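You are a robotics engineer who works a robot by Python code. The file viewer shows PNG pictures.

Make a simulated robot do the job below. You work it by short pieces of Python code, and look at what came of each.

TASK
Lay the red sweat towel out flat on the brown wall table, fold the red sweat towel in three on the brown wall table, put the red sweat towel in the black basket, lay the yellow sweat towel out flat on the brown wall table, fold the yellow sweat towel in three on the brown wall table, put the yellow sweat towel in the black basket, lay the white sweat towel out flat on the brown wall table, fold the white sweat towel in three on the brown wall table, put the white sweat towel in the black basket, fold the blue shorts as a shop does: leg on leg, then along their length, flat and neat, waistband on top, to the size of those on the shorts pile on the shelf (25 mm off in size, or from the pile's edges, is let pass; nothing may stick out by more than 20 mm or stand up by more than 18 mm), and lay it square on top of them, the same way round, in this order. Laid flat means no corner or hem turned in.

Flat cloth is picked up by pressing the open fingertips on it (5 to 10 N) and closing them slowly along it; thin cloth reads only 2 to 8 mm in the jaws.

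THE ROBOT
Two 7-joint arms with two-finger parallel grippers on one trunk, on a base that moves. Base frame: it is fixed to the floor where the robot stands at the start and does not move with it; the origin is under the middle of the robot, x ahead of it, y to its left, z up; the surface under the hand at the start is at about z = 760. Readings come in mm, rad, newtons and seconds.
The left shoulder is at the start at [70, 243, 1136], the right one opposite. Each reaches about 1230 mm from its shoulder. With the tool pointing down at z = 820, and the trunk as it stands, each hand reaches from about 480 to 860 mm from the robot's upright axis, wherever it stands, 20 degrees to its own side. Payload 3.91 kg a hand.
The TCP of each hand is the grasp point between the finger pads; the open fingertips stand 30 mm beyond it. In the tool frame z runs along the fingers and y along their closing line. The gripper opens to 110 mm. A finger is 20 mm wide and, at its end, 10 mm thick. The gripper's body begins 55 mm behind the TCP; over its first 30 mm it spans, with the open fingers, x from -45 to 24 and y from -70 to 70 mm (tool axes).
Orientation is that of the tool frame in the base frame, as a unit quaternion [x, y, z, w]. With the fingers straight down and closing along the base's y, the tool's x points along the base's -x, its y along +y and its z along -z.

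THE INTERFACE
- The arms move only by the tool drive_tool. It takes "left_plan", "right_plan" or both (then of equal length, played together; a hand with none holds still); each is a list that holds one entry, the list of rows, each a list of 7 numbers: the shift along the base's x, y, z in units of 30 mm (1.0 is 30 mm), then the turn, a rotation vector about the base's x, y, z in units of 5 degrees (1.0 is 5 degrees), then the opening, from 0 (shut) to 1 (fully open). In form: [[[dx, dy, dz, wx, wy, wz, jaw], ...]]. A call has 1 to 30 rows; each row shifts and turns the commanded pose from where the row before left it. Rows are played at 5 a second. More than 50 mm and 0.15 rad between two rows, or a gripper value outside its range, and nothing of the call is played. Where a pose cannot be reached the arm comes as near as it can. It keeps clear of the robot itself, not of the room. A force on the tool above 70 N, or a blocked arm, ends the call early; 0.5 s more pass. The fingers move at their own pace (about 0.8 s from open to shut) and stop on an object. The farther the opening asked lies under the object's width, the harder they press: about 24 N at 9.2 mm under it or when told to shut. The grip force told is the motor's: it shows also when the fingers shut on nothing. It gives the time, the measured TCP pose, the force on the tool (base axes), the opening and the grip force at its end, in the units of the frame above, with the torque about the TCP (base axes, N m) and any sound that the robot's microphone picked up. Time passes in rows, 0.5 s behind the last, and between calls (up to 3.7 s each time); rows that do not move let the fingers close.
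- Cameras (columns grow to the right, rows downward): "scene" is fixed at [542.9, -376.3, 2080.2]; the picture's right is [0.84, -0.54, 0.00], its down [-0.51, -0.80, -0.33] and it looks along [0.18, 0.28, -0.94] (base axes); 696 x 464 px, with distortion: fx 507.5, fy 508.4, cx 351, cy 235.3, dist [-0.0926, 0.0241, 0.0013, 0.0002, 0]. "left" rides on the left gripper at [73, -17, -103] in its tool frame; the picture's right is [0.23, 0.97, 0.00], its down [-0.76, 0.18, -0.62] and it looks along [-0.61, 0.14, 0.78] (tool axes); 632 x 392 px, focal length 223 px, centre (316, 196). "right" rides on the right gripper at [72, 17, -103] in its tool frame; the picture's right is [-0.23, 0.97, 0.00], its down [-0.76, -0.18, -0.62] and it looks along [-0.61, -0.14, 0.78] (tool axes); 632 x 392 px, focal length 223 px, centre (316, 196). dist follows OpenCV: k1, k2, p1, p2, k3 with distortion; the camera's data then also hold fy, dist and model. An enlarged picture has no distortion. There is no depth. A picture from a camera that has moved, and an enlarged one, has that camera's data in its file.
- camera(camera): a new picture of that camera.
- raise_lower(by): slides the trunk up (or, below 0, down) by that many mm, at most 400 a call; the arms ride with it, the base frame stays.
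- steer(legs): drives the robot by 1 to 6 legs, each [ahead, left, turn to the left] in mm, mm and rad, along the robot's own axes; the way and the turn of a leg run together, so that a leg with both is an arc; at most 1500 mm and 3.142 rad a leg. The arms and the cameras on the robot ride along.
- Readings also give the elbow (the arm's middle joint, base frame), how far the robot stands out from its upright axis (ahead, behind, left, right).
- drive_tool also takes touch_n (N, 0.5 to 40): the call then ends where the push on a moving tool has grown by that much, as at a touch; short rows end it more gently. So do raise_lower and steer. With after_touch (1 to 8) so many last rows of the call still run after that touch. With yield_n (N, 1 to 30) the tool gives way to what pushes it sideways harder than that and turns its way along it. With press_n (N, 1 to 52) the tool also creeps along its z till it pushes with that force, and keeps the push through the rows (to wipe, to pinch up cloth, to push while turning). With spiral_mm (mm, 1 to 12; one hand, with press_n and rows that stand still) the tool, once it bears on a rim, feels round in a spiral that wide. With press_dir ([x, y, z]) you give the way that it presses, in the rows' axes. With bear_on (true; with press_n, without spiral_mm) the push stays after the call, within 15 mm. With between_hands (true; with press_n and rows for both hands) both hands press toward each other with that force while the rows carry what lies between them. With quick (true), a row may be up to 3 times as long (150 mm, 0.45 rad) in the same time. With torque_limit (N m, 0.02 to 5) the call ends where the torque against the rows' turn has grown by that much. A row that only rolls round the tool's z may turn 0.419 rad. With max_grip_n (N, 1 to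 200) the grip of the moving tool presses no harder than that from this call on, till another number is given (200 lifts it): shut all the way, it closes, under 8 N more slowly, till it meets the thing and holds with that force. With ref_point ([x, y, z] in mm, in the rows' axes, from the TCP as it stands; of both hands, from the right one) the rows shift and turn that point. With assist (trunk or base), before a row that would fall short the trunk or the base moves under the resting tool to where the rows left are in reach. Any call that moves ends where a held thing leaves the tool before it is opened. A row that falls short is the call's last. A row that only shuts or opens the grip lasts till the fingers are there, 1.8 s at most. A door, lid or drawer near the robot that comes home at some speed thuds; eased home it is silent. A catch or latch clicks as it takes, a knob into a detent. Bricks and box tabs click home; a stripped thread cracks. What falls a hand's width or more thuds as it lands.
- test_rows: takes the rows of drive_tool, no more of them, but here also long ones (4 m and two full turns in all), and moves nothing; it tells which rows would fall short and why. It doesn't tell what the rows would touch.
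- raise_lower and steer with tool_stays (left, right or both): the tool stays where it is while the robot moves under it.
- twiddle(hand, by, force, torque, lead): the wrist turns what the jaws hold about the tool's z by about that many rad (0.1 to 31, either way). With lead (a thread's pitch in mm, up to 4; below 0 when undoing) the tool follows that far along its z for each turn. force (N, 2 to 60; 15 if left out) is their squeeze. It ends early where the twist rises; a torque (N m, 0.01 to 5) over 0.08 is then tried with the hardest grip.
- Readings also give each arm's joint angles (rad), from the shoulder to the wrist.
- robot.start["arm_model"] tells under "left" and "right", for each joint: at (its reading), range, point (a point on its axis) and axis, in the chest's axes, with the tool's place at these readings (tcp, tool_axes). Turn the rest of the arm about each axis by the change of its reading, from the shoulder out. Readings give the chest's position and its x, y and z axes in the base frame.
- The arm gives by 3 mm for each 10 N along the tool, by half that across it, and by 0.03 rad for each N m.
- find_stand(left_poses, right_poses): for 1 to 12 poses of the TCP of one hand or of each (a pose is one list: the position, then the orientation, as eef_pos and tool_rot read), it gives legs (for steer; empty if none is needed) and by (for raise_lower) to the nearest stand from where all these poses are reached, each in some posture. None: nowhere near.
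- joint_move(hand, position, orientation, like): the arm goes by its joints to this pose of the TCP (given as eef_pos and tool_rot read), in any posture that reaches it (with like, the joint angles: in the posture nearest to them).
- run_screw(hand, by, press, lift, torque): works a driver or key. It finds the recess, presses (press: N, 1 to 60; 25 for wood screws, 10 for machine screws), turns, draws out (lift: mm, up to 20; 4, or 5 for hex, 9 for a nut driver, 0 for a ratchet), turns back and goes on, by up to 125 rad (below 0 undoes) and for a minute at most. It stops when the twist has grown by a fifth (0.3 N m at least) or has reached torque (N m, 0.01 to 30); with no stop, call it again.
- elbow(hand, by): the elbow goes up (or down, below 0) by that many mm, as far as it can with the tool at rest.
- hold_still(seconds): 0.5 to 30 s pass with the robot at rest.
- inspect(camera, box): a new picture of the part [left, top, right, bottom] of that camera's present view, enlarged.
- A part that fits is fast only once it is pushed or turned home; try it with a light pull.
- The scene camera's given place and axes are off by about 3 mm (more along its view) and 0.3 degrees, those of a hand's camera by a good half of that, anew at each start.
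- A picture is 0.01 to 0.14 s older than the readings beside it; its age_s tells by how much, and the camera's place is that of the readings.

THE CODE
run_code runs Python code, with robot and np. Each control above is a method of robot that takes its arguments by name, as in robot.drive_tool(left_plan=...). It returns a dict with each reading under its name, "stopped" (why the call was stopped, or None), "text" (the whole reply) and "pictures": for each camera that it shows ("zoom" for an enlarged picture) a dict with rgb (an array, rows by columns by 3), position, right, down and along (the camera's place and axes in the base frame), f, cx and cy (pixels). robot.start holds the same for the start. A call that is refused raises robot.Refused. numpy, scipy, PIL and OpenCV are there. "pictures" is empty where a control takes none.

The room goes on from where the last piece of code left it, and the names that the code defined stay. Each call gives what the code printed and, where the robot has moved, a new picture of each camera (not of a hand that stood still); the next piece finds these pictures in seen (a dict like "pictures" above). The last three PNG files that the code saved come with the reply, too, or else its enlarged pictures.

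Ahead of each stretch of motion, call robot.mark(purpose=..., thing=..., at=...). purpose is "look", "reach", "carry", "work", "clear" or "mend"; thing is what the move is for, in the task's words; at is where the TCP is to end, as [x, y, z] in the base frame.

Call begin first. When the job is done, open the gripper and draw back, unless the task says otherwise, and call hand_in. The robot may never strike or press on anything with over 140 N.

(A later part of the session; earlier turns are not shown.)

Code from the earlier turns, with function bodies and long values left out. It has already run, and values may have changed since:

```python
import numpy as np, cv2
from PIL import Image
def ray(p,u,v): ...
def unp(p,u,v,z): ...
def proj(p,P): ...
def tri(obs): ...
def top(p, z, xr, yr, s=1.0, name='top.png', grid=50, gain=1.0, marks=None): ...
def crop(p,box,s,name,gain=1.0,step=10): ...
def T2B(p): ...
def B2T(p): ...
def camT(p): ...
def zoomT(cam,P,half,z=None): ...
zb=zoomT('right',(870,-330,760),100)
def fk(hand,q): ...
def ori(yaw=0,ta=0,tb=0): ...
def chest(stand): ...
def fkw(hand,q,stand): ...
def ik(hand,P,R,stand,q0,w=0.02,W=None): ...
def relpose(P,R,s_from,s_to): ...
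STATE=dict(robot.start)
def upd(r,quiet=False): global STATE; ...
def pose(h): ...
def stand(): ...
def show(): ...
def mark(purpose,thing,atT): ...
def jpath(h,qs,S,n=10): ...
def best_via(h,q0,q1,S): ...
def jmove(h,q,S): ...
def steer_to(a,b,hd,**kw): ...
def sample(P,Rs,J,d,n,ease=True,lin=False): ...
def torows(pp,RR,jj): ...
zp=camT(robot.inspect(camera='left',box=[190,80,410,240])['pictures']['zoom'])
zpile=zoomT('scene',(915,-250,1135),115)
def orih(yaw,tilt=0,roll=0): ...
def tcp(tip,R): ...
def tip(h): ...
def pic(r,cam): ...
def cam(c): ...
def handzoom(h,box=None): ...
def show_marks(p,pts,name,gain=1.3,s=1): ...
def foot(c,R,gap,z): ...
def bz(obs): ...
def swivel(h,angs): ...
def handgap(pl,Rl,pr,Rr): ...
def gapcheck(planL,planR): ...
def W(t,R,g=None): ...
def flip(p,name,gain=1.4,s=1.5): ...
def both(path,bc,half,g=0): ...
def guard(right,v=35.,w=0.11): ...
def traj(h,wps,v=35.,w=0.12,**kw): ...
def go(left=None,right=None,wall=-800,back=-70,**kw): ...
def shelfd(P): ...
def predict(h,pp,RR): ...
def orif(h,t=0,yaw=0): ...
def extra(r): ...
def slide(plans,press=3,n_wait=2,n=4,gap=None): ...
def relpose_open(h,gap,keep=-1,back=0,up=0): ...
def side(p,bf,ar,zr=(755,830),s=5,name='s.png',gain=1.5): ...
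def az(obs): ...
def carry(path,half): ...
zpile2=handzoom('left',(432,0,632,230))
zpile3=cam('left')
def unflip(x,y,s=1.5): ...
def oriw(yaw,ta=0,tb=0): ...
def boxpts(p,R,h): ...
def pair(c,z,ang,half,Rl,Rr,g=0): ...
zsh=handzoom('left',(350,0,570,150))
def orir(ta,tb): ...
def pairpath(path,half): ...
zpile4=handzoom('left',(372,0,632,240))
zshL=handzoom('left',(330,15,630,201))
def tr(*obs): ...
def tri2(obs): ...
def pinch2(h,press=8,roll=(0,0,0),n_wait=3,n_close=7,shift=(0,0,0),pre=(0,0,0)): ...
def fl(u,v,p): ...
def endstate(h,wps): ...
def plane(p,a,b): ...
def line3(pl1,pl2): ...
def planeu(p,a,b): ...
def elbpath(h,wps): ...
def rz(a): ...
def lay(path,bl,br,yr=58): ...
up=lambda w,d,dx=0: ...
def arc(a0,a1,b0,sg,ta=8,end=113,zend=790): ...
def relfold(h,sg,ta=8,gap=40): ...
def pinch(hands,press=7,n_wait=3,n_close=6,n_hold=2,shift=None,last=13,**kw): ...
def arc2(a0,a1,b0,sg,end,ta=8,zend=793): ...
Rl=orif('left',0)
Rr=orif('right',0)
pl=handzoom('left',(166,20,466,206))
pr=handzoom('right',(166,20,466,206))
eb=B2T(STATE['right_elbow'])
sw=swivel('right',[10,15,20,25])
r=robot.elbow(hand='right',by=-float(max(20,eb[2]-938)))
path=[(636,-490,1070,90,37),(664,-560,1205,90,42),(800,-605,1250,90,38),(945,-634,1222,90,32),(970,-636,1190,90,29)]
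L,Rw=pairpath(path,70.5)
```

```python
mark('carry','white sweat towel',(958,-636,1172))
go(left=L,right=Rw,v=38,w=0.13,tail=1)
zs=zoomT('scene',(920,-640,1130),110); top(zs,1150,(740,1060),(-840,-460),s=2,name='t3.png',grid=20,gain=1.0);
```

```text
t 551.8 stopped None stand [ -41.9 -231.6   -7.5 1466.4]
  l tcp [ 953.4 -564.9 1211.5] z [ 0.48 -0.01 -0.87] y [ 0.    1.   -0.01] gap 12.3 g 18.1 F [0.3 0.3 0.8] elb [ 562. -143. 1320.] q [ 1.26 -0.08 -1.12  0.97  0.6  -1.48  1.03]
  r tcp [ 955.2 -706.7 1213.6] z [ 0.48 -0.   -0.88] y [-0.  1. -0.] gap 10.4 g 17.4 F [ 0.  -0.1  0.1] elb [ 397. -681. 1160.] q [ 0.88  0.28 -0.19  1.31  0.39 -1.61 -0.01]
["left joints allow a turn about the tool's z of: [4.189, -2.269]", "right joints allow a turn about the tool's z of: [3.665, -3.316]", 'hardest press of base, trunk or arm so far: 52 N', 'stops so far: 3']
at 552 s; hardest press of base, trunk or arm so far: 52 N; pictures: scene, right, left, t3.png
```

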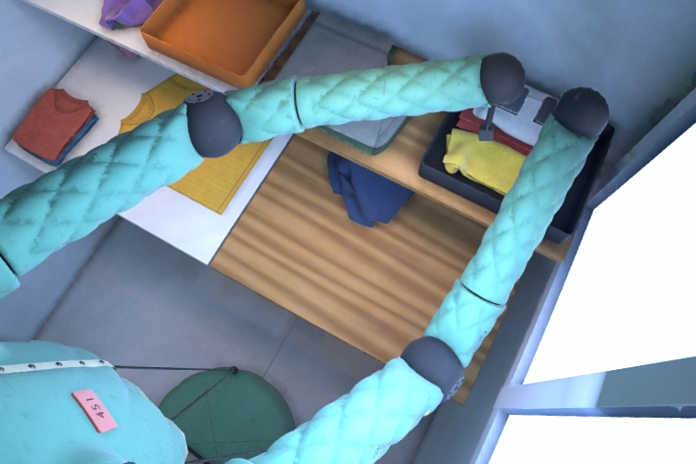

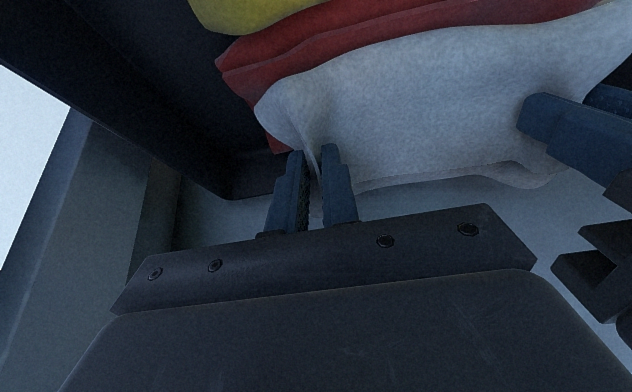

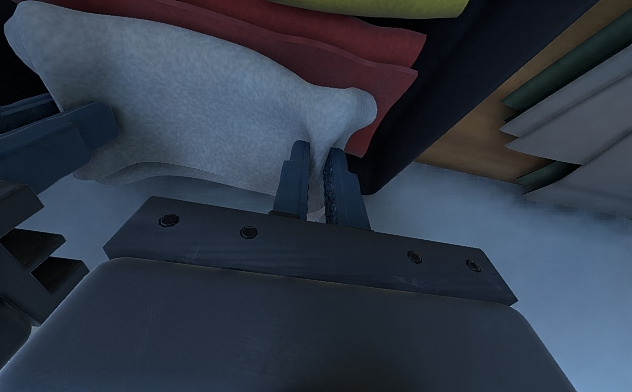

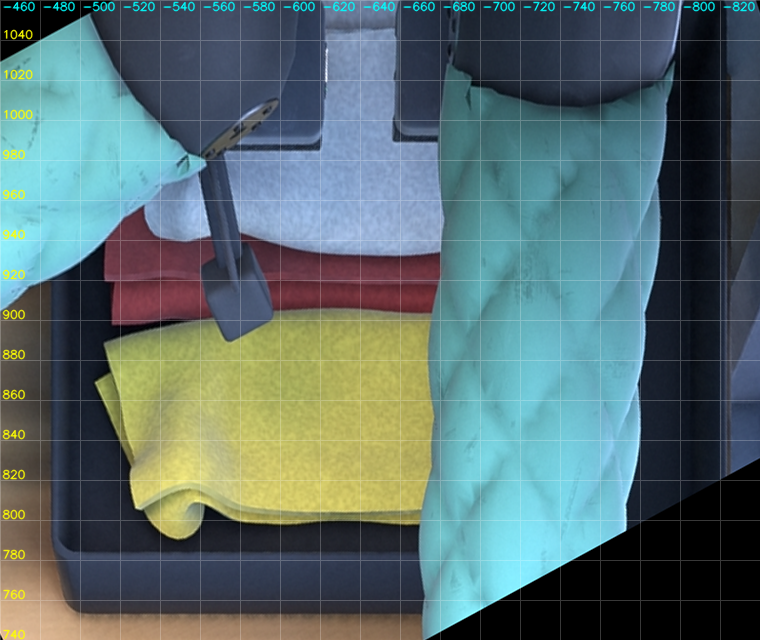

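```python
L,Rw=pairpath([(968,-635,1165,90,22),(968,-635,1138,90,20)],70.5)
go(left=L,right=Rw,v=10,w=0.06,touch_n=4,tail=1)
tl,tr_=tip('left'),tip('right'); print(tl.round(1),tr_.round(1))
```

```text
t 554.4 stopped stopped in row 8 (right hand): the force on the tool changed by as much as was asked; the commanded pose now lies on the row's line, as far along as the tool got stand [ -41.9 -231.6   -7.5 1466.4]
  l tcp [ 957.  -558.2 1168.8] z [ 0.34  0.   -0.94] y [-0.01  1.   -0.  ] gap 12.0 g 17.6 F [-0.2 -2.6  3.6] elb [ 554. -164. 1313.] q [ 1.25 -0.12 -1.07  0.83  0.67 -1.5   0.95]
  r tcp [ 956.5 -705.8 1172.8] z [ 0.35  0.   -0.94] y [0. 1. 0.] gap 10.4 g 17.8 F [-0.7  0.4  2.9] elb [ 407. -675. 1169.] q [ 0.9   0.27 -0.22  1.2   0.39 -1.68 -0.02]
["left joints allow a turn about the tool's z of: [4.014, -2.269]", "right joints allow a turn about the tool's z of: [3.665, -3.316]", 'hardest press of base, trunk or arm so far: 52 N', 'stops so far: 3', "stopped in row 8 (right hand): the force on the tool changed by as much as was asked; the commanded pose now lies on the row's line, as far along as the tool got"]
[ 967.3 -558.1 1140.6] [ 967.  -705.7 1144.7]
at 554 s; hardest press of base, trunk or arm so far: 52 N; pictures: scene, right, left
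```

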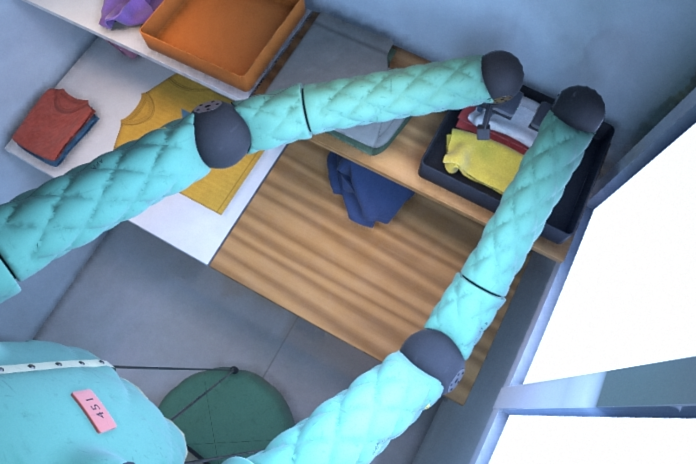

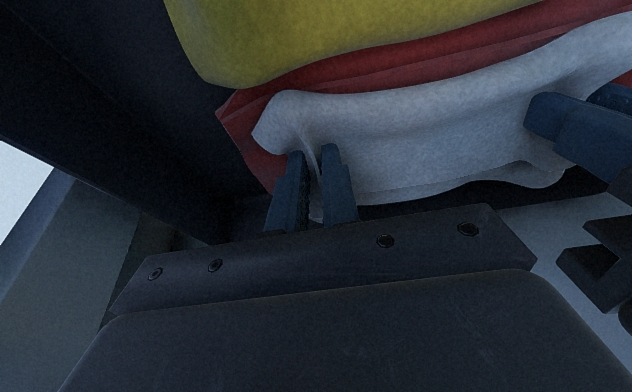

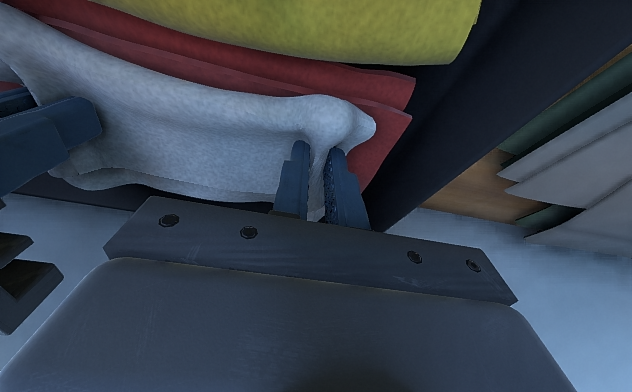

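```python
mark('clear','white sweat towel',(900,-630,1255))
R=orih(0,20)
go(left=[W(tl+np.array([0,15,1.5]),R,46)],right=[W(tr_+np.array([0,-20,1]),R,50)],n=5,ease=False,tail=1,wall=-812,quiet=True)
go(left=[W((965,-545,1172),orih(0,24),46),W((925,-545,1225),orih(0,32),46)],right=[W((965,-724,1175),orih(0,24),50),W((925,-712,1225),orih(0,32),48)],v=25,wall=-812,tail=1)
plB=cam('left'); prB=cam('right')
top(plB,1150,(880,1060),(-720,-470),s=3.5,name='t1.png',grid=20,gain=1.5); top(prB,1150,(880,1060),(-800,-550),s=3.5,name='t2.png',grid=20,gain=1.5);
```

```text
["left joints allow a turn about the tool's z of: [4.014, -2.269]", "right joints allow a turn about the tool's z of: [3.665, -3.142]", 'hardest press of base, trunk or arm so far: 52 N', 'stops so far: 3']
t 558.2 stopped None stand [ -42.  -231.5   -7.5 1467.5]
  l tcp [ 907.5 -546.2 1252.9] z [ 0.53 -0.   -0.85] y [0. 1. 0.] gap 45.4 g 0.1 F [-0.1  0.4  1.4] elb [ 569. -102. 1310.] q [ 1.24  0.   -1.11  1.2   0.56 -1.6   1.1 ]
  r tcp [ 909.8 -712.6 1250.6] z [ 0.52 -0.   -0.85] y [ 0.  1. -0.] gap 49.8 g 0.0 F [-0.1 -0.   0.2] elb [ 375. -697. 1144.] q [ 0.82  0.32 -0.16  1.48  0.41 -1.68  0.01]
["left joints allow a turn about the tool's z of: [4.363, -2.269]", "right joints allow a turn about the tool's z of: [3.491, -3.316]", 'hardest press of base, trunk or arm so far: 52 N', 'stops so far: 3']
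at 558 s; hardest press of base, trunk or arm so far: 52 N; pictures: scene, right, left, t1.png, t2.png
```

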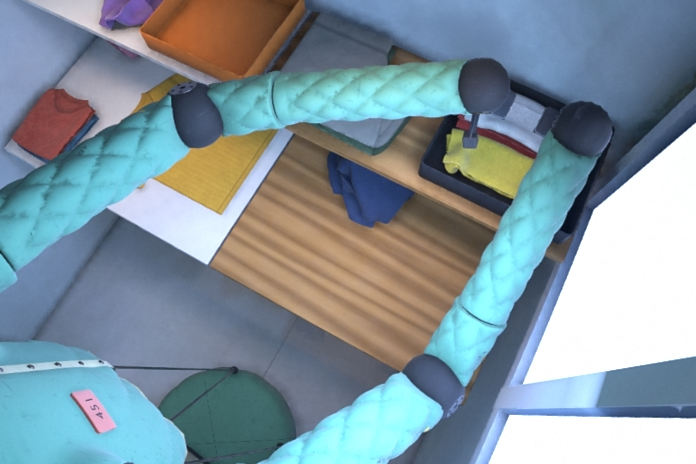

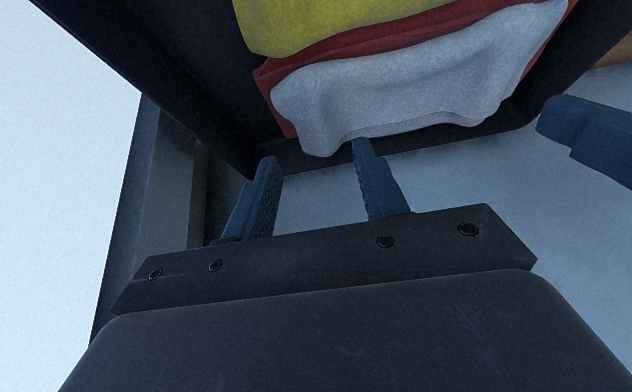

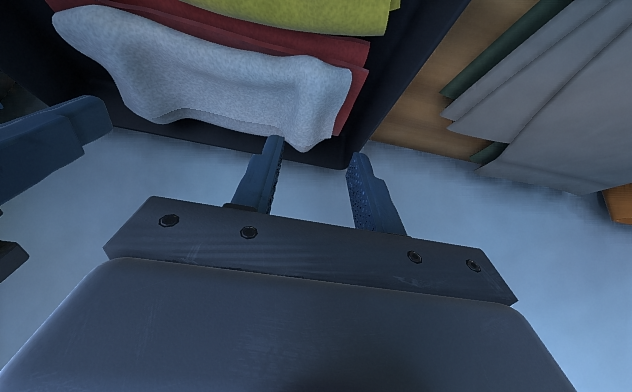

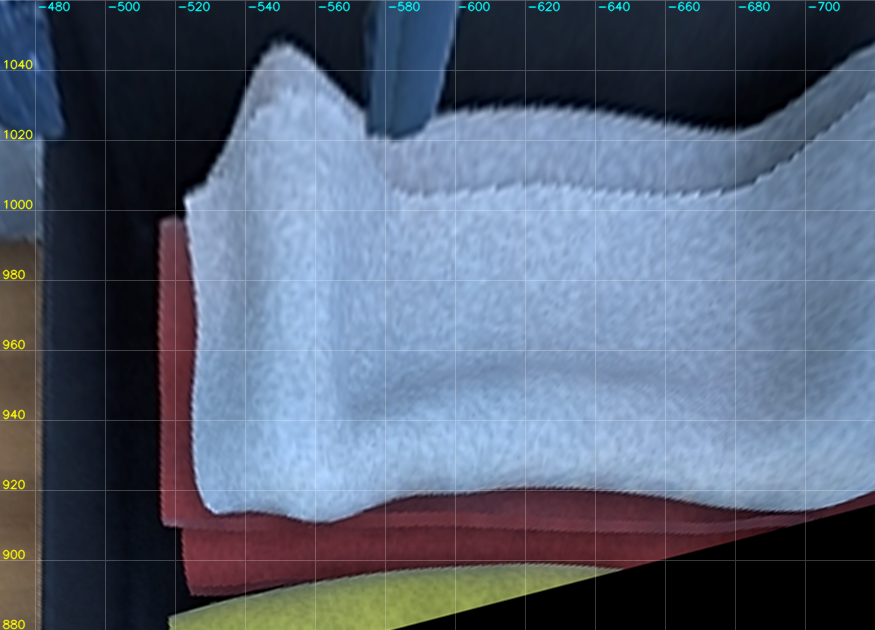

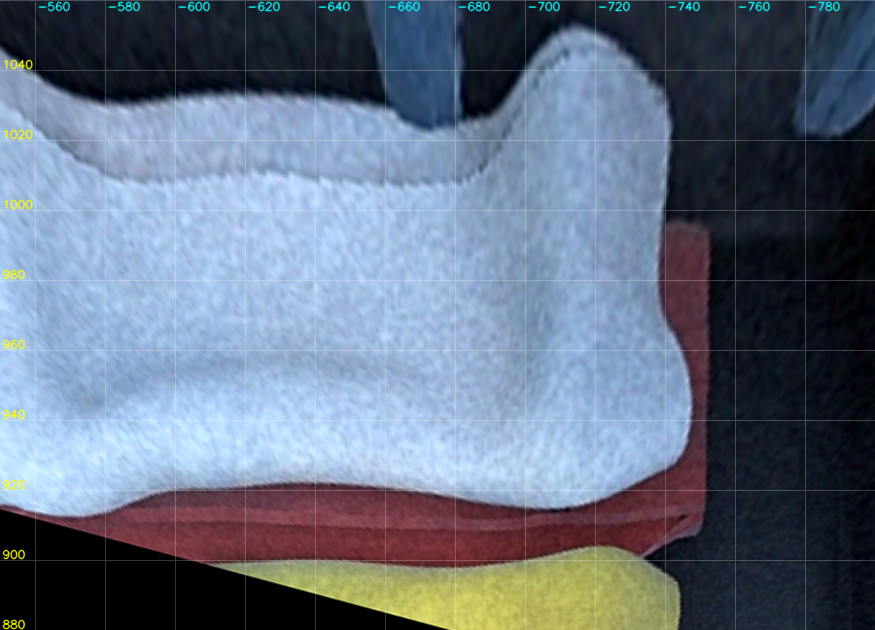

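```python
mark('work','white sweat towel',(958,-633,1172))
R=orih(0,18)
go(left=[W((955,-536,1185),orih(0,24),8),W((968,-533,1160),R,0),W((970,-533,1145),R,0)],right=[W((955,-728,1185),orih(0,24),8),W((968,-733,1160),R,0),W((970,-733,1146),R,0)],v=18,wall=-812,tail=1)
slide({'left':(0,15,0),'right':(0,-15,0)},press=5,n_wait=4,n=4)
go(left=[W(tip('left')+np.array([-3,0,22]),orih(0,20),0),W((905,-528,1215),orih(0,28),0)],right=[W(tip('right')+np.array([-3,4,22]),orih(0,20),0),W((905,-730,1215),orih(0,28),0)],v=22,wall=-825,tail=1)
plB=cam('left'); prB=cam('right')
top(plB,1145,(780,1060),(-720,-470),s=3,name='t1.png',grid=20,gain=1.5); top(prB,1145,(780,1060),(-800,-550),s=3,name='t2.png',grid=20,gain=1.5);
```

```text
t 561.2 stopped None stand [ -41.9 -231.6   -7.5 1467.5]
  l tcp [ 959.3 -533.9 1175.4] z [ 0.31  0.   -0.95] y [-0.  1.  0.] gap 0.0 g 17.8 F [0.4 0.6 1.9] elb [ 558. -145. 1309.] q [ 1.24 -0.08 -1.04  0.87  0.68 -1.54  0.92]
  r tcp [ 961.9 -733.4 1174.5] z [ 0.3   0.   -0.95] y [-0.  1.  0.] gap 0.0 g 18.7 F [-0.8 -0.6  1.8] elb [ 416. -685. 1189.] q [ 0.94  0.29 -0.22  1.13  0.4  -1.69 -0.06]
["left joints allow a turn about the tool's z of: [4.014, -2.269]", "right joints allow a turn about the tool's z of: [3.665, -3.142]", 'hardest press of base, trunk or arm so far: 52 N', 'stops so far: 3']
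left tip [ 968.2 -519.6 1141.2] [0.2 0.2 1.4]
right tip [ 970.2 -748.1 1140.4] [ 0.1 -0.   1.1]
t 565.3 stopped None stand [ -41.9 -231.6   -7.5 1466.6]
  l tcp [ 891.3 -528.  1241.4] z [ 0.47  0.01 -0.88] y [0.   1.   0.01] gap 0.0 g 16.8 F [-0.2  0.3  1.4] elb [ 565.  -87. 1291.] q [ 1.21  0.03 -1.08  1.26  0.58 -1.66  1.09]
  r tcp [ 891.5 -730.4 1241.1] z [ 0.47 -0.   -0.88] y [0. 1. 0.] gap 0.0 g 18.9 F [-0.  -0.1  0.5] elb [ 366. -709. 1141.] q [ 0.81  0.34 -0.14  1.48  0.43 -1.74  0.  ]
["left joints allow a turn about the tool's z of: [4.363, -2.269]", "right joints allow a turn about the tool's z of: [3.665, -3.316]", 'hardest press of base, trunk or arm so far: 52 N', 'stops so far: 3']
at 565 s; hardest press of base, trunk or arm so far: 52 N; pictures: scene, right, left, t1.png, t2.png
```

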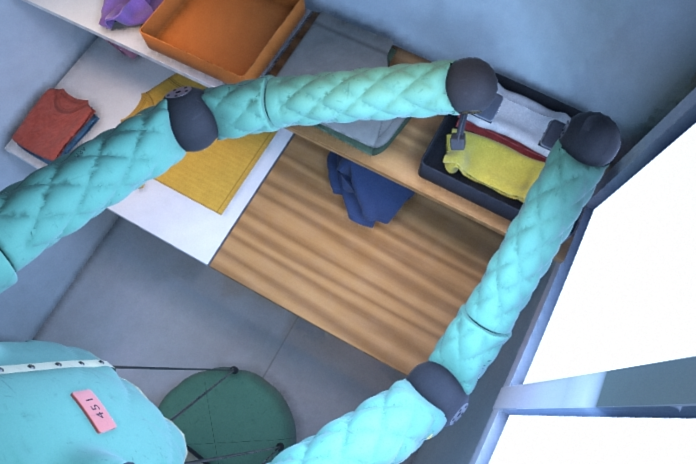

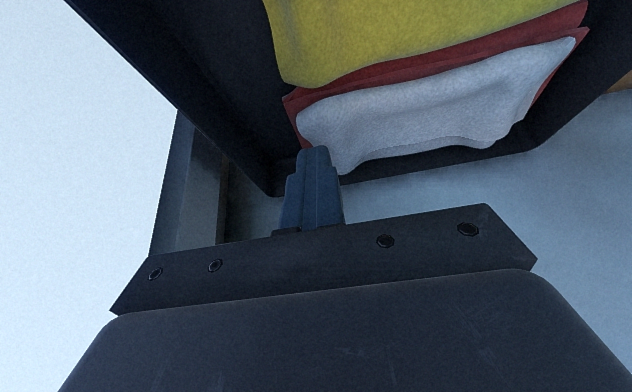

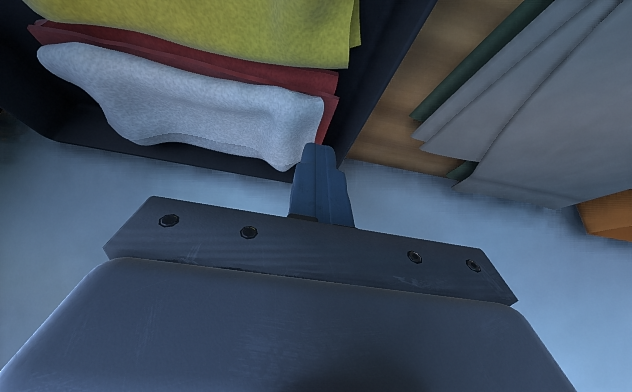

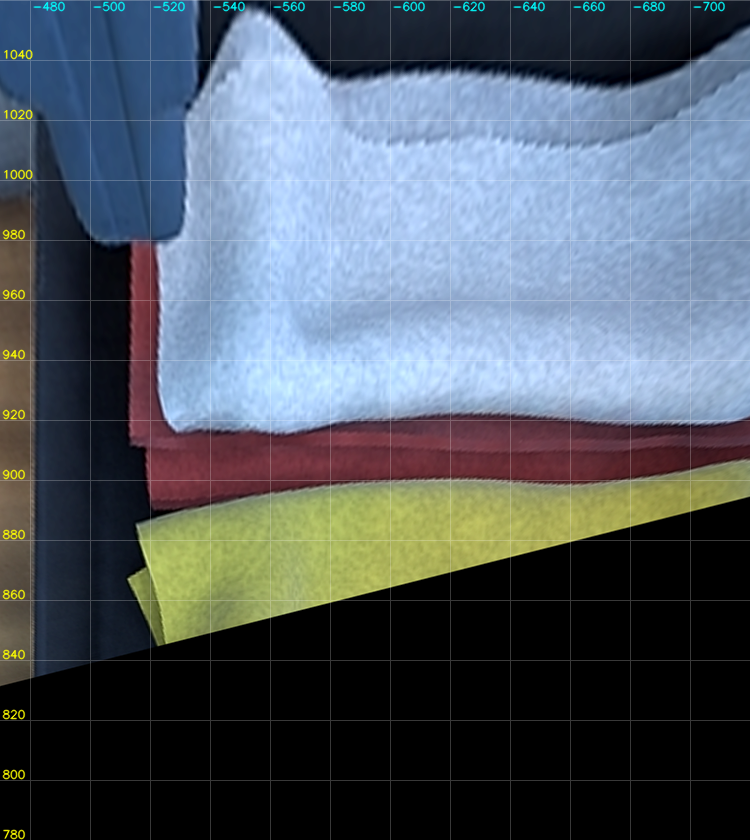

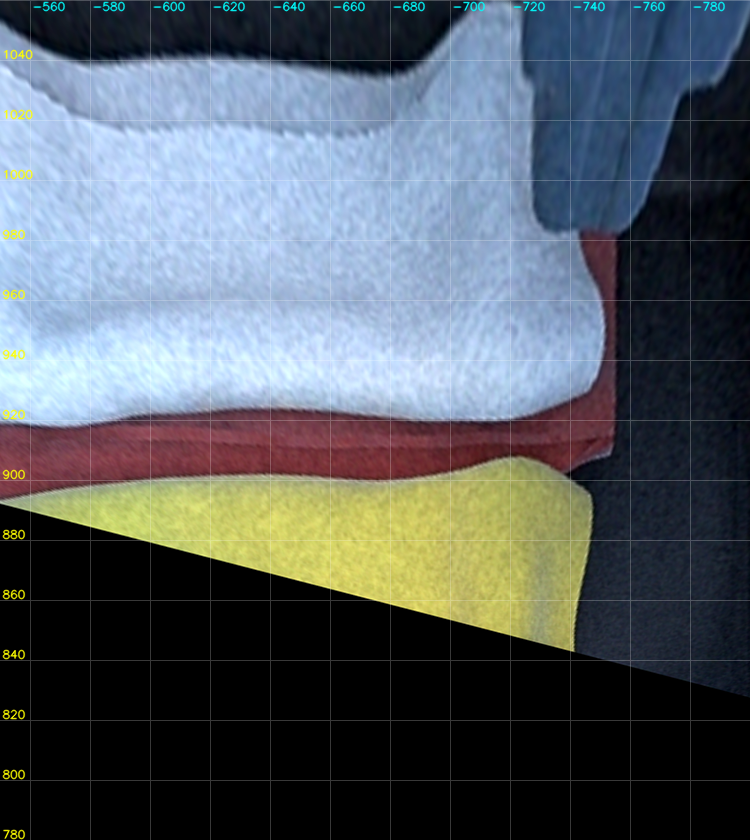

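```python
for n_,p_ in (('zpile',zpile),('zpile2',zpile2),('zpile3',zpile3),('zp',zp),('zpile4',zpile4),('zsh',zsh),('zb',zb),('zshL',zshL)):
    print(n_,p_['position'].round(),p_['rgb'].shape,round(p_['f']))
zpile5=handzoom('left',(380,0,632,235))
Image.fromarray(np.clip(zpile5['rgb']*1.5,0,255).astype(np.uint8)).save('z1.png')
Image.fromarray(zpile['rgb']).save('z2.png')
top(zpile,1138,(740,1080),(-450,-60),s=2.6,name='t1.png',grid=20,gain=1.2);
```

```text
zpile [ 293. -592. 2080.] (460, 696, 3) 1470
zpile2 [ 827. -553. 1289.] (392, 632, 3) 380
zpile3 [ 827. -553. 1289.] (392, 632, 3) 223
zp [ 641. -238. 1473.] (392, 632, 3) 546
zpile4 [ 704. -562. 1290.] (392, 632, 3) 364
zsh [ 565. -641. 1164.] (392, 632, 3) 582
zb [ 430. -693. 1405.] (392, 632, 3) 704
zshL [ 586. -391.  984.] (392, 632, 3) 469
at 565 s; hardest press of base, trunk or arm so far: 52 N; pictures: z1.png, z2.png, t1.png
```

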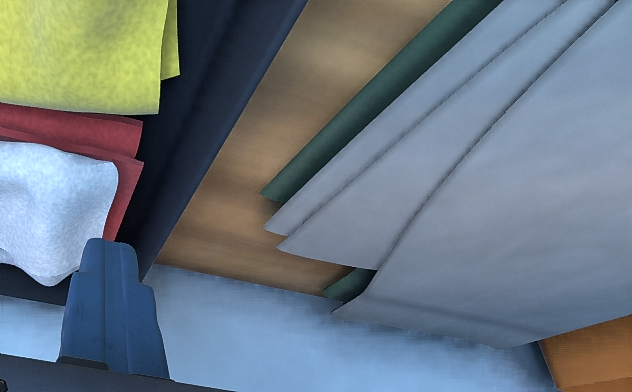

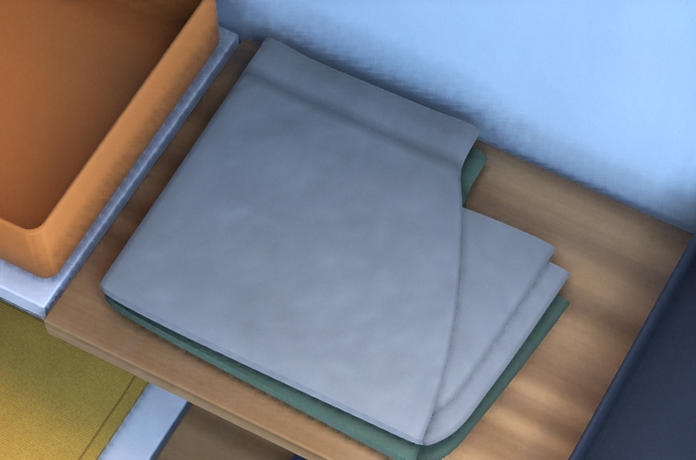

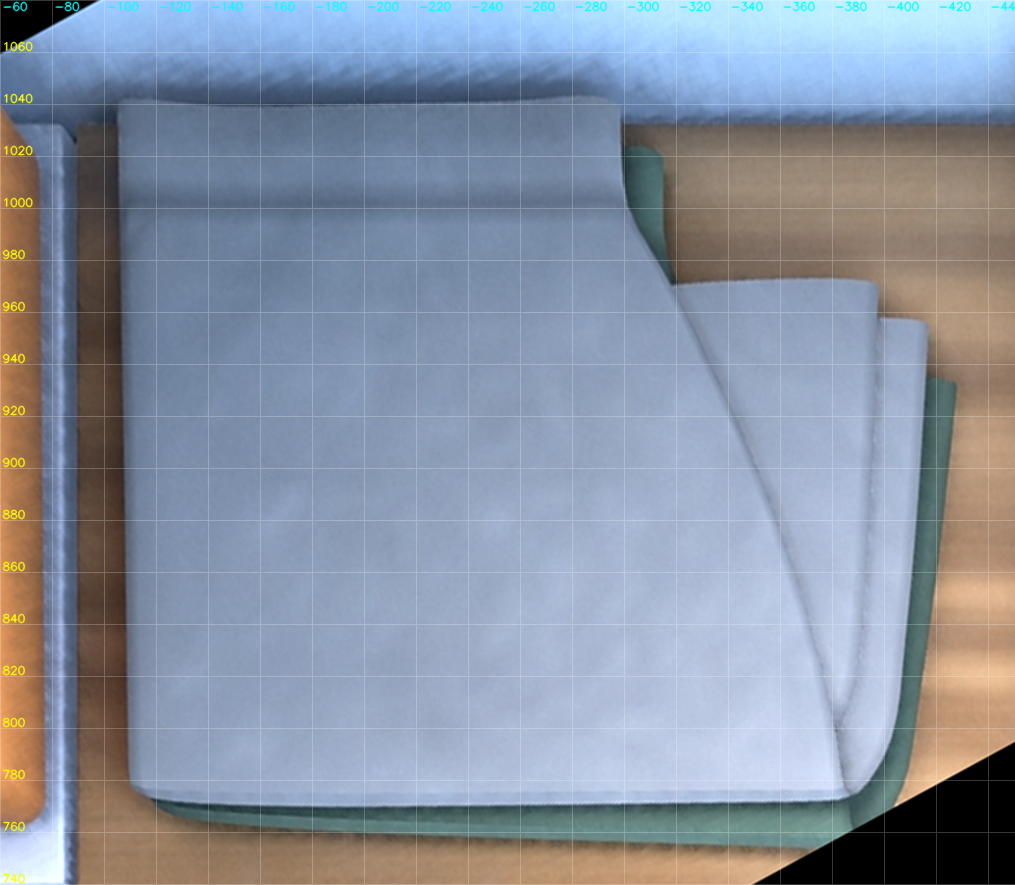

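```python
for nm,o in (('waist right',[(zpile,478,126),(zpile5,332,311)]),('upper hem',[(zpile,553,246),(zpile5,277,247)]),('lower hem',[(zpile,570,272),(zpile5,264,228)]),('green hem',[(zpile,570,302),(zpile5,261,192)]),('green waist',[(zpile,487,152),(zpile5,323,294)]),('front right top',[(zpile,424,441),(zpile4,560,88)])):
    print(nm,tri2(o))
Image.fromarray(np.clip(zp['rgb']*1.3,0,255).astype(np.uint8)).save('z1.png')
Image.fromarray(np.clip(zpile4['rgb']*1.6,0,255).astype(np.uint8)).save('z2.png')
Image.fromarray(np.clip(zpile2['rgb']*1.6,0,255).astype(np.uint8)).save('z3.png')
```

```text
waist right (array([1052.5, -287.9, 1121.6]), [4.1, 4.1])
upper hem (array([ 983.3, -390.3, 1119. ]), [2.0, 2.0])
lower hem (array([ 966.7, -412.2, 1120.3]), [2.6, 2.6])
green hem (array([ 954.4, -420.9, 1101.9]), [2.9, 2.9])
green waist (array([1043. , -302.6, 1110.5]), [3.2, 3.2])
front right top (array([ 776.2, -386. , 1134.6]), [2.4, 2.4])
at 565 s; hardest press of base, trunk or arm so far: 52 N; pictures: z1.png, z2.png, z3.png
```

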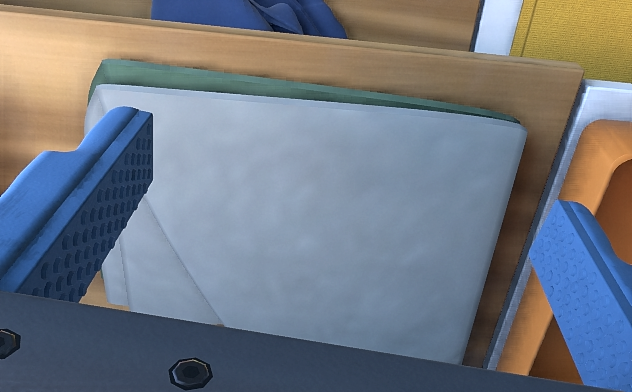

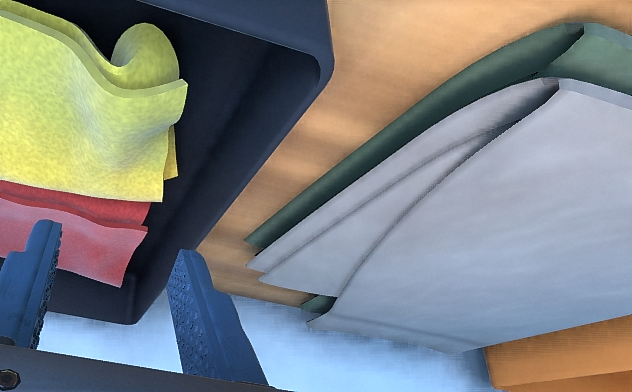

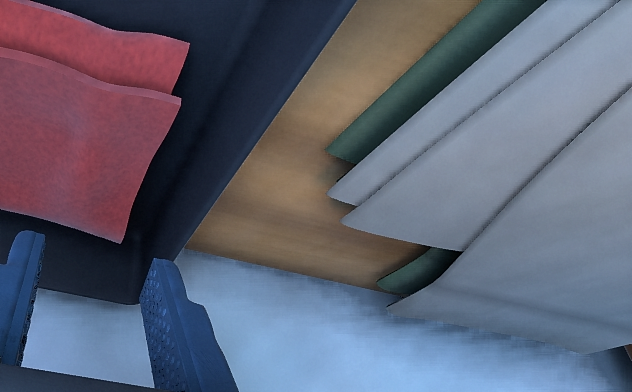

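```python
top(zshL,780,(700,1060),(-520,-140),s=2.6,name='t1.png',grid=20,gain=2.4)
top(zsh,780,(700,1060),(-520,-140),s=2.6,name='t2.png',grid=20,gain=2.0)
top(zb,780,(700,1060),(-520,-140),s=2.6,name='t3.png',grid=20,gain=2.0);
```

```text
at 565 s; hardest press of base, trunk or arm so far: 52 N; pictures: t1.png, t2.png, t3.png
```

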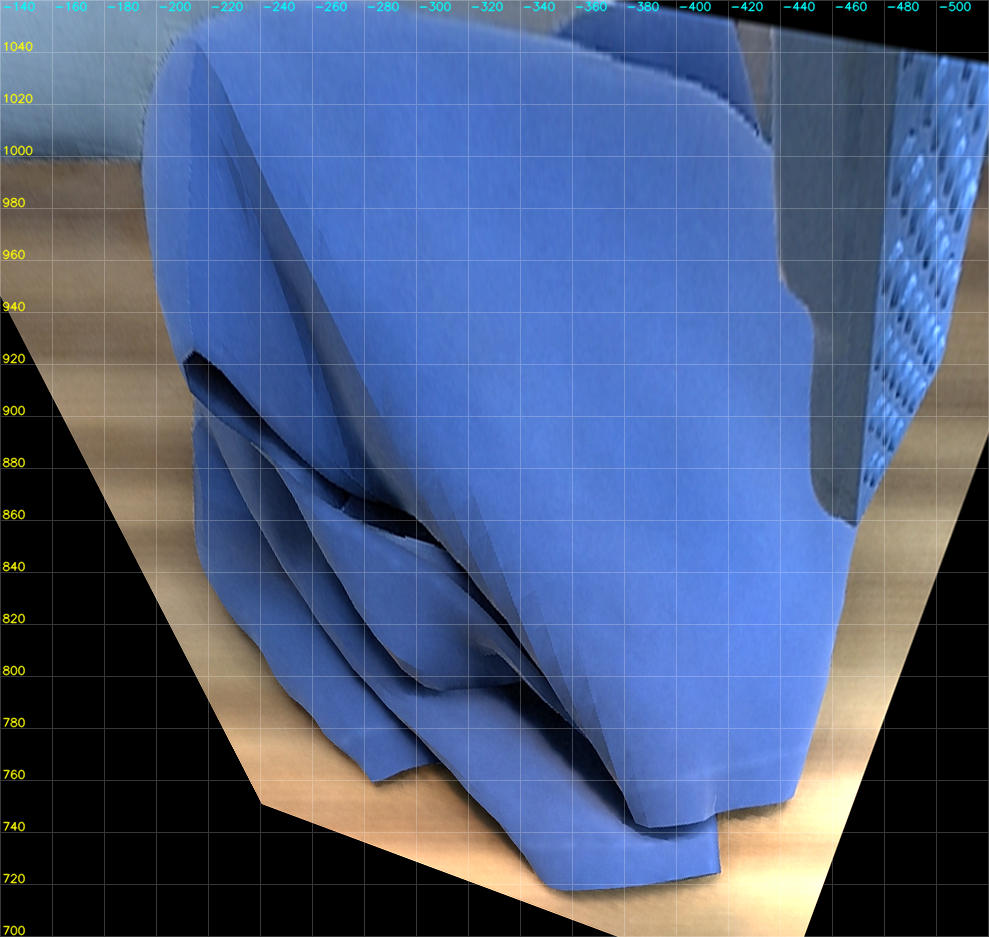

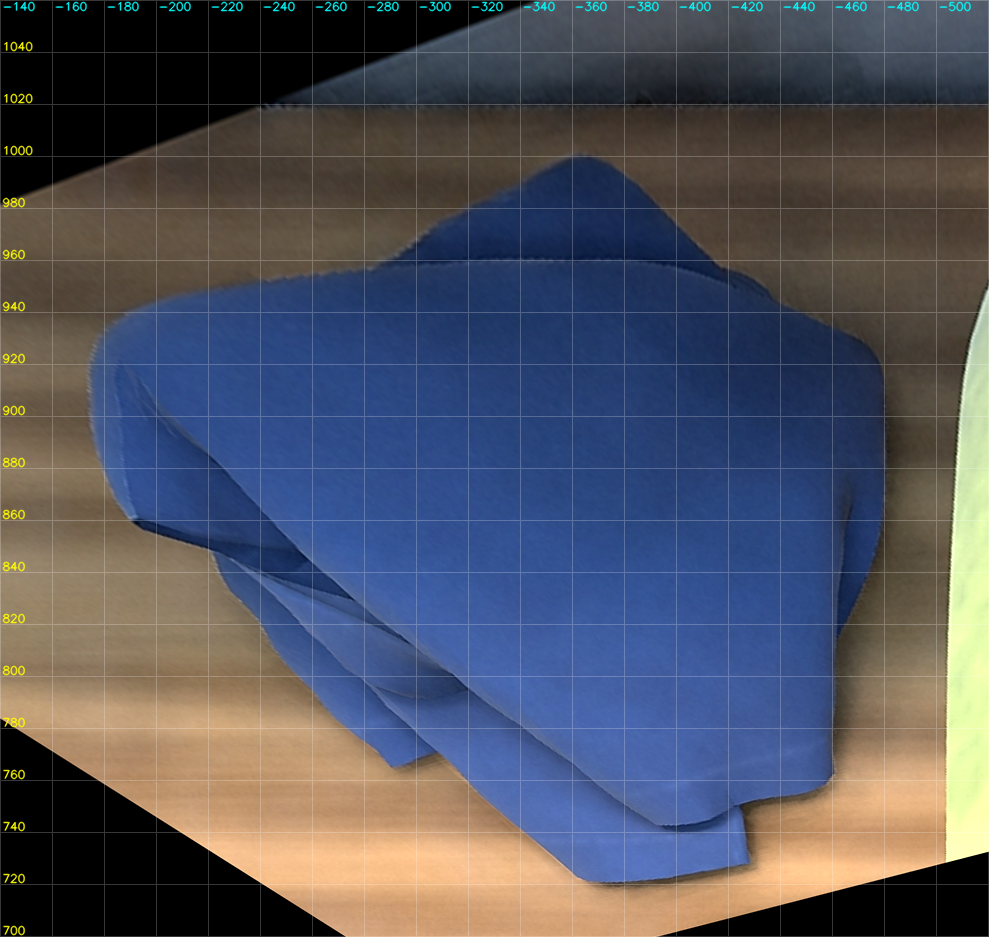

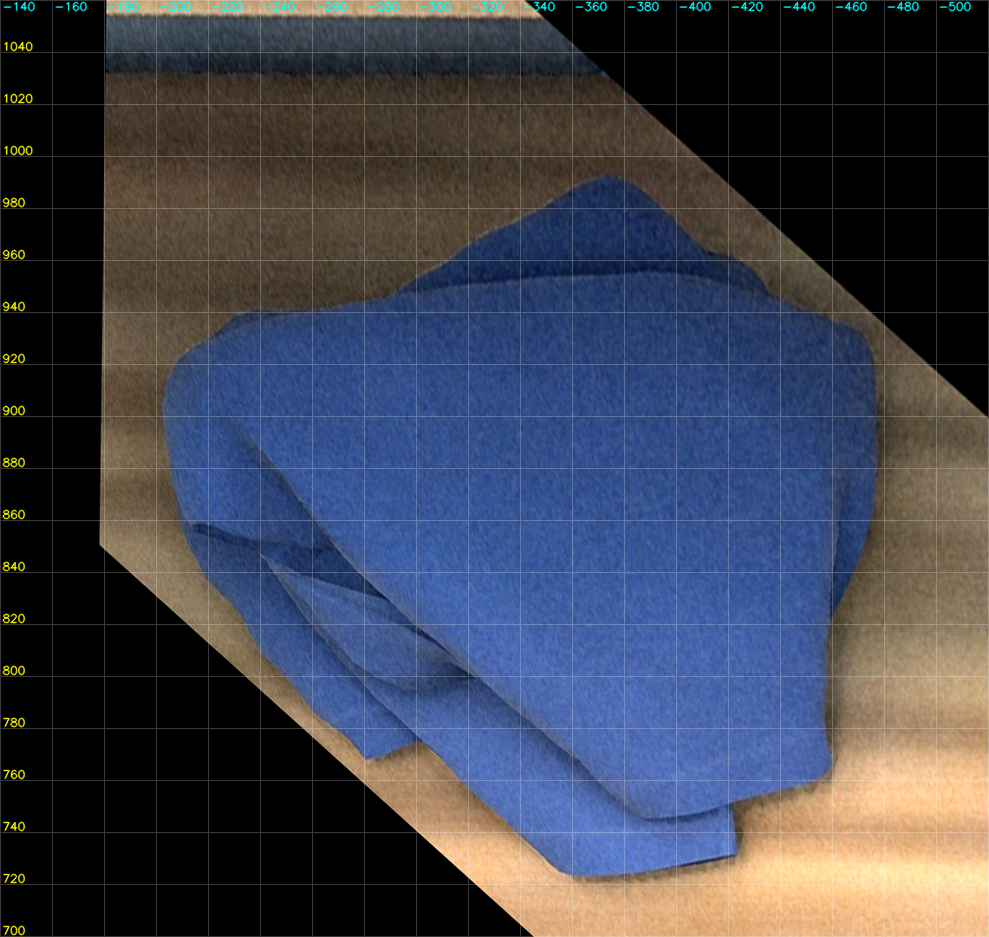

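```python
L=[W((760,-440,1225),orih(0,38),30),W((650,-320,1130),orih(-8,42),40),W((655,-210,980),orih(-18,40),44),W((740,-150,860),orih(-30,38),44)]
Rw=[W((760,-690,1225),orih(0,38),30),W((655,-640,1130),orih(0,42),40),W((670,-580,980),orih(4,40),44),W((770,-545,860),orih(14,38),44)]
go(left=L,right=Rw,dry=True,v=42,w=0.13); gapcheck(L,Rw)
E,q=elbpath('right',Rw); print(E[:,1].round())
```

```text
right arm reaches b -796 elbow a [337. 309. 282. 256. 229. 191. 148. 114.  96.  81.  68.  59.  55.  61.
  78. 102. 131.]
left q min [ 0.73  0.03 -1.4   1.28  0.27 -1.83  0.9 ] max [ 1.18  0.85 -1.09  2.18  0.57 -0.78  1.32] err [0. 0.] elbow end [ 384.  339. 1195.] arm-shelf gap 81 lowest body z 895
right q min [ 0.08  0.25 -0.23  1.51  0.29 -1.75 -0.15] max [ 0.77  0.38  0.    2.17  0.45 -1.12  0.11] err [0. 0.] elbow end [ 131. -625.  961.] arm-shelf gap 67 lowest body z 895
rows 19
every row is in reach
hand gaps [78, 90, 104, 119, 136, 156, 177, 197, 214, 231, 246, 260, 274, 286, 297]
[-706. -713. -713. -708. -695. -676. -659. -641. -633. -629. -623.]
at 565 s; hardest press of base, trunk or arm so far: 52 N; pictures: scene
```

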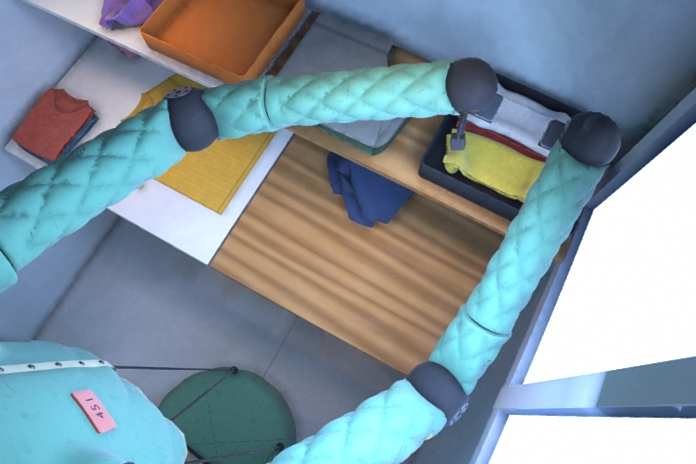

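```python
show()
import inspect as _ins
print(L)
print(Rw)
p=cam('scene')
from PIL import Image
Image.fromarray(p['rgb']).resize((1392,928)).save('s.png')
```

```text
t 565.3 stopped None stand [ -41.9 -231.6   -7.5 1466.6]
  l tcp [ 891.3 -528.  1241.4] z [ 0.47  0.01 -0.88] y [0.   1.   0.01] gap 0.0 g 16.8 F [-0.2  0.3  1.4] elb [ 565.  -87. 1291.] q [ 1.21  0.03 -1.08  1.26  0.58 -1.66  1.09]
  r tcp [ 891.5 -730.4 1241.1] z [ 0.47 -0.   -0.88] y [0. 1. 0.] gap 0.0 g 18.9 F [-0.  -0.1  0.5] elb [ 366. -709. 1141.] q [ 0.81  0.34 -0.14  1.48  0.43 -1.74  0.  ]
[(array([ 741.53, -440.  , 1248.64]), array([[-0.79,  0.  ,  0.62],
       [ 0.  ,  1.  ,  0.  ],
       [-0.62,  0.  , -0.79]]), 30), (array([ 630.12, -317.21, 1152.29]), array([[-0.74,  0.14,  0.66],
       [ 0.1 ,  0.99, -0.09],
       [-0.67,  0.  , -0.74]]), 40), (array([ 636.66, -204.04, 1002.98]), array([[-0.73,  0.31,  0.61],
       [ 0.24,  0.95, -0.2 ],
       [-0.64,  0.  , -0.77]]), 44), (array([ 724.  , -140.77,  883.64]), array([[-0.68,  0.5 ,  0.53],
       [ 0.39,  0.87, -0.31],
       [-0.62,  0.  , -0.79]]), 44)]
[(array([ 741.53, -690.  , 1248.64]), array([[-0.79,  0.  ,  0.62],
       [ 0.  ,  1.  ,  0.  ],
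       [-0.62,  0.  , -0.79]]), 30), (array([ 634.93, -640.  , 1152.29]), array([[-0.74,  0.  ,  0.67],
       [ 0.  ,  1.  ,  0.  ],
       [-0.67,  0.  , -0.74]]), 40), (array([ 650.76, -581.35, 1002.98]), array([[-0.76, -0.07,  0.64],
       [-0.05,  1.  ,  0.04],
       [-0.64,  0.  , -0.77]]), 44), (array([ 752.08, -549.47,  883.64]), array([[-0.76, -0.24,  0.6 ],
       [-0.19,  0.97,  0.15],
       [-0.62,  0.  , -0.79]]), 44)]
at 565 s; hardest press of base, trunk or arm so far: 52 N; pictures: s.png
```

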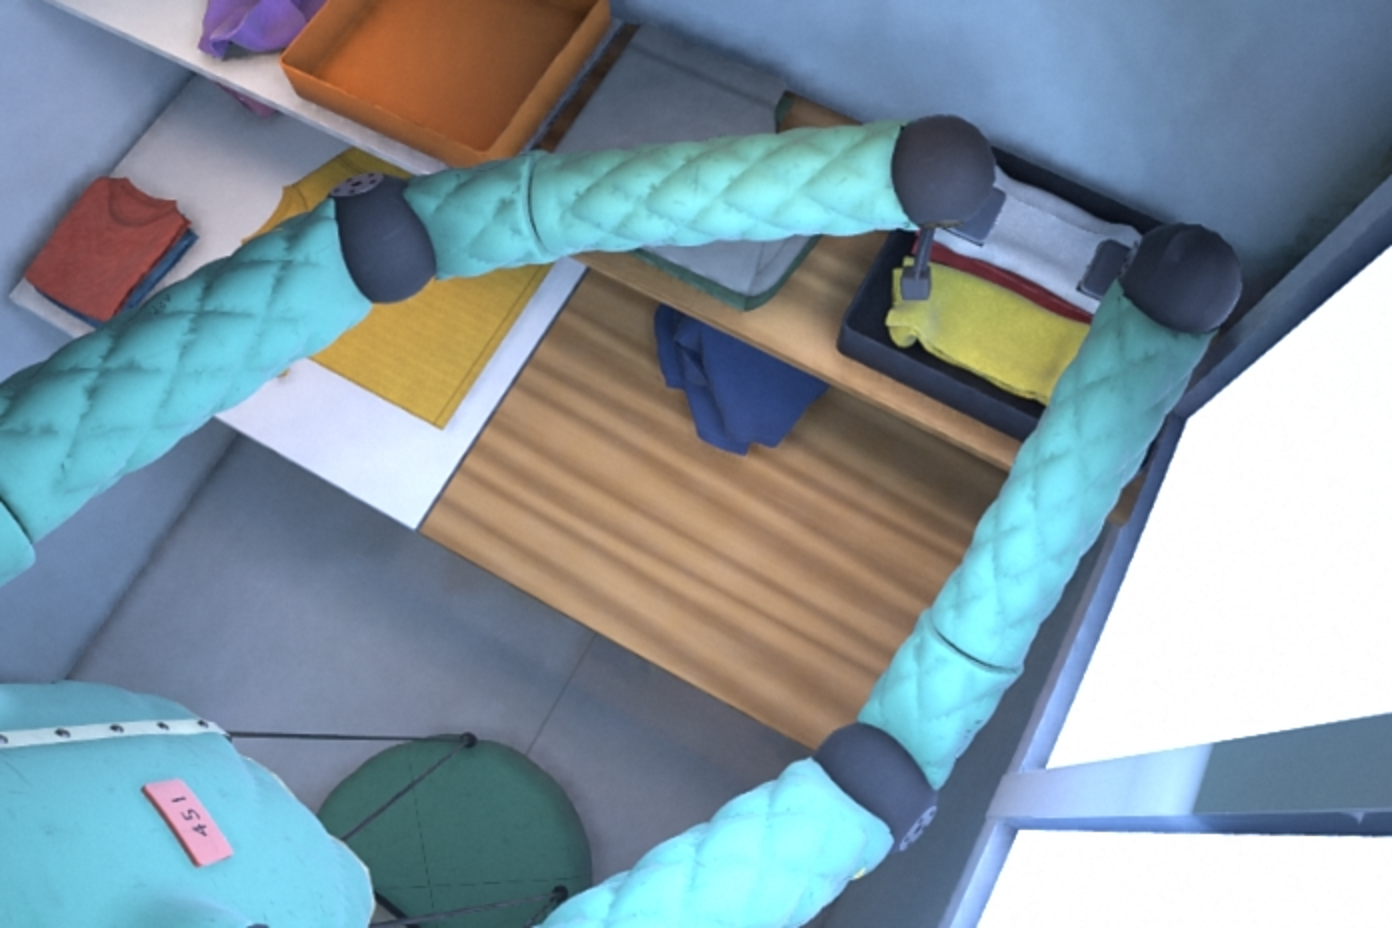

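```python
mark('reach','blue shorts',[740,-150,860])
r=go(left=L,right=Rw,v=42,w=0.13)
show()
```

```text
t 570.3 stopped None stand [ -41.9 -231.6   -7.5 1467.4]
  l tcp [ 725.4 -140.8  882.9] z [ 0.53 -0.31 -0.79] y [0.5  0.86 0.  ] gap 42.8 g 0.2 F [-0.   0.8  1.6] elb [ 382.  338. 1195.] q [ 0.77  0.84 -1.38  1.82  0.42 -0.8   0.89]
  r tcp [ 753.1 -549.4  883.2] z [ 0.6   0.15 -0.79] y [-0.24  0.97  0.  ] gap 43.1 g 0.0 F [0.  0.  0.6] elb [ 133. -633.  964.] q [ 0.23  0.26 -0.25  1.64  0.38 -1.12 -0.11]
["left joints allow a turn about the tool's z of: [5.061, -3.491]", "right joints allow a turn about the tool's z of: [1.222, -5.061]", 'hardest press of base, trunk or arm so far: 52 N', 'stops so far: 3']
t 570.3 stopped None stand [ -41.9 -231.6   -7.5 1467.4]
  l tcp [ 725.4 -140.8  882.9] z [ 0.53 -0.31 -0.79] y [0.5  0.86 0.  ] gap 42.8 g 0.2 F [-0.   0.8  1.6] elb [ 382.  338. 1195.] q [ 0.77  0.84 -1.38  1.82  0.42 -0.8   0.89]
  r tcp [ 753.1 -549.4  883.2] z [ 0.6   0.15 -0.79] y [-0.24  0.97  0.  ] gap 43.1 g 0.0 F [0.  0.  0.6] elb [ 133. -633.  964.] q [ 0.23  0.26 -0.25  1.64  0.38 -1.12 -0.11]
at 570 s; hardest press of base, trunk or arm so far: 52 N; pictures: scene, right, left
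```

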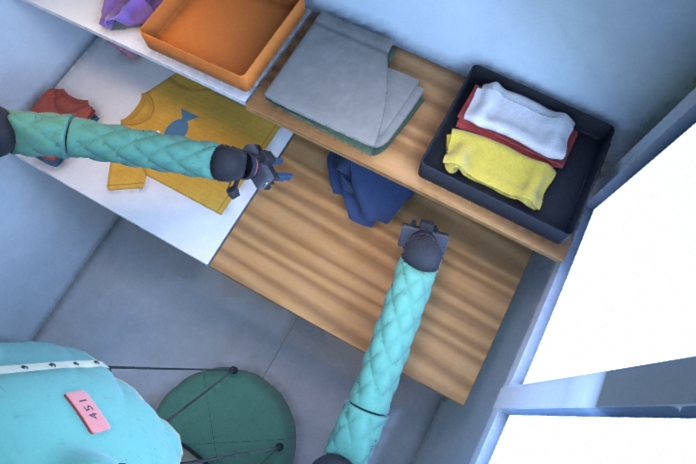

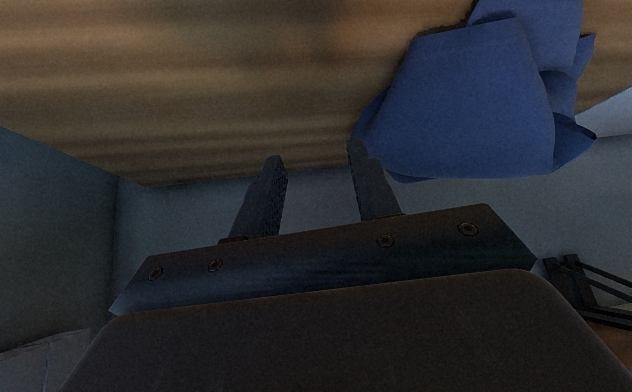

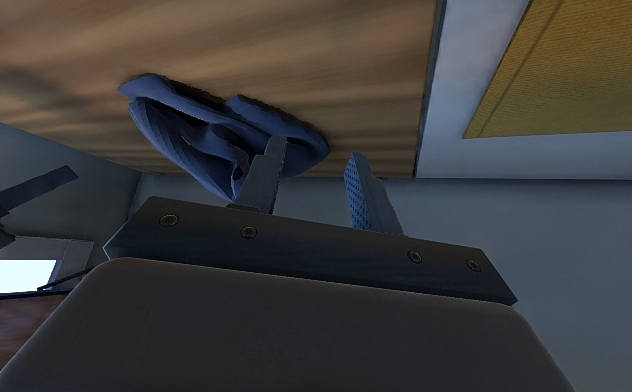

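```python
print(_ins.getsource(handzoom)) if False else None
def gam(rgb,g=0.6,gain=1.0):
    x=np.clip(rgb.astype(float)/255*gain,0,1)**g
    return (x*255).astype(np.uint8)
def hz(h,box,name,g=0.6,gain=1.3,flip=True,up=2):
    r=robot.inspect(camera=h,box=list(box)); p=r['pictures']['zoom']
    im=Image.fromarray(gam(p['rgb'],g,gain))
    if flip: im=im.rotate(180)
    im=im.resize((im.width*up,im.height*up),Image.LANCZOS); im.save(name)
    return p
zl1=hz('left',(100,50,350,215),'a.png')
zr1=hz('right',(330,0,630,200),'b.png')
r=robot.inspect(camera='scene',box=[250,0,440,165]); zpile6=r['pictures']['zoom']
im=Image.fromarray(zpile6['rgb']); im.resize((im.width*2,im.height*2),Image.LANCZOS).save('c.png')
print(zl1['rgb'].shape,zr1['rgb'].shape,zpile6['rgb'].shape)
```

```text
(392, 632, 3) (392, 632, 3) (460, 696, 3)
at 570 s; hardest press of base, trunk or arm so far: 52 N; pictures: a.png, b.png, c.png
```

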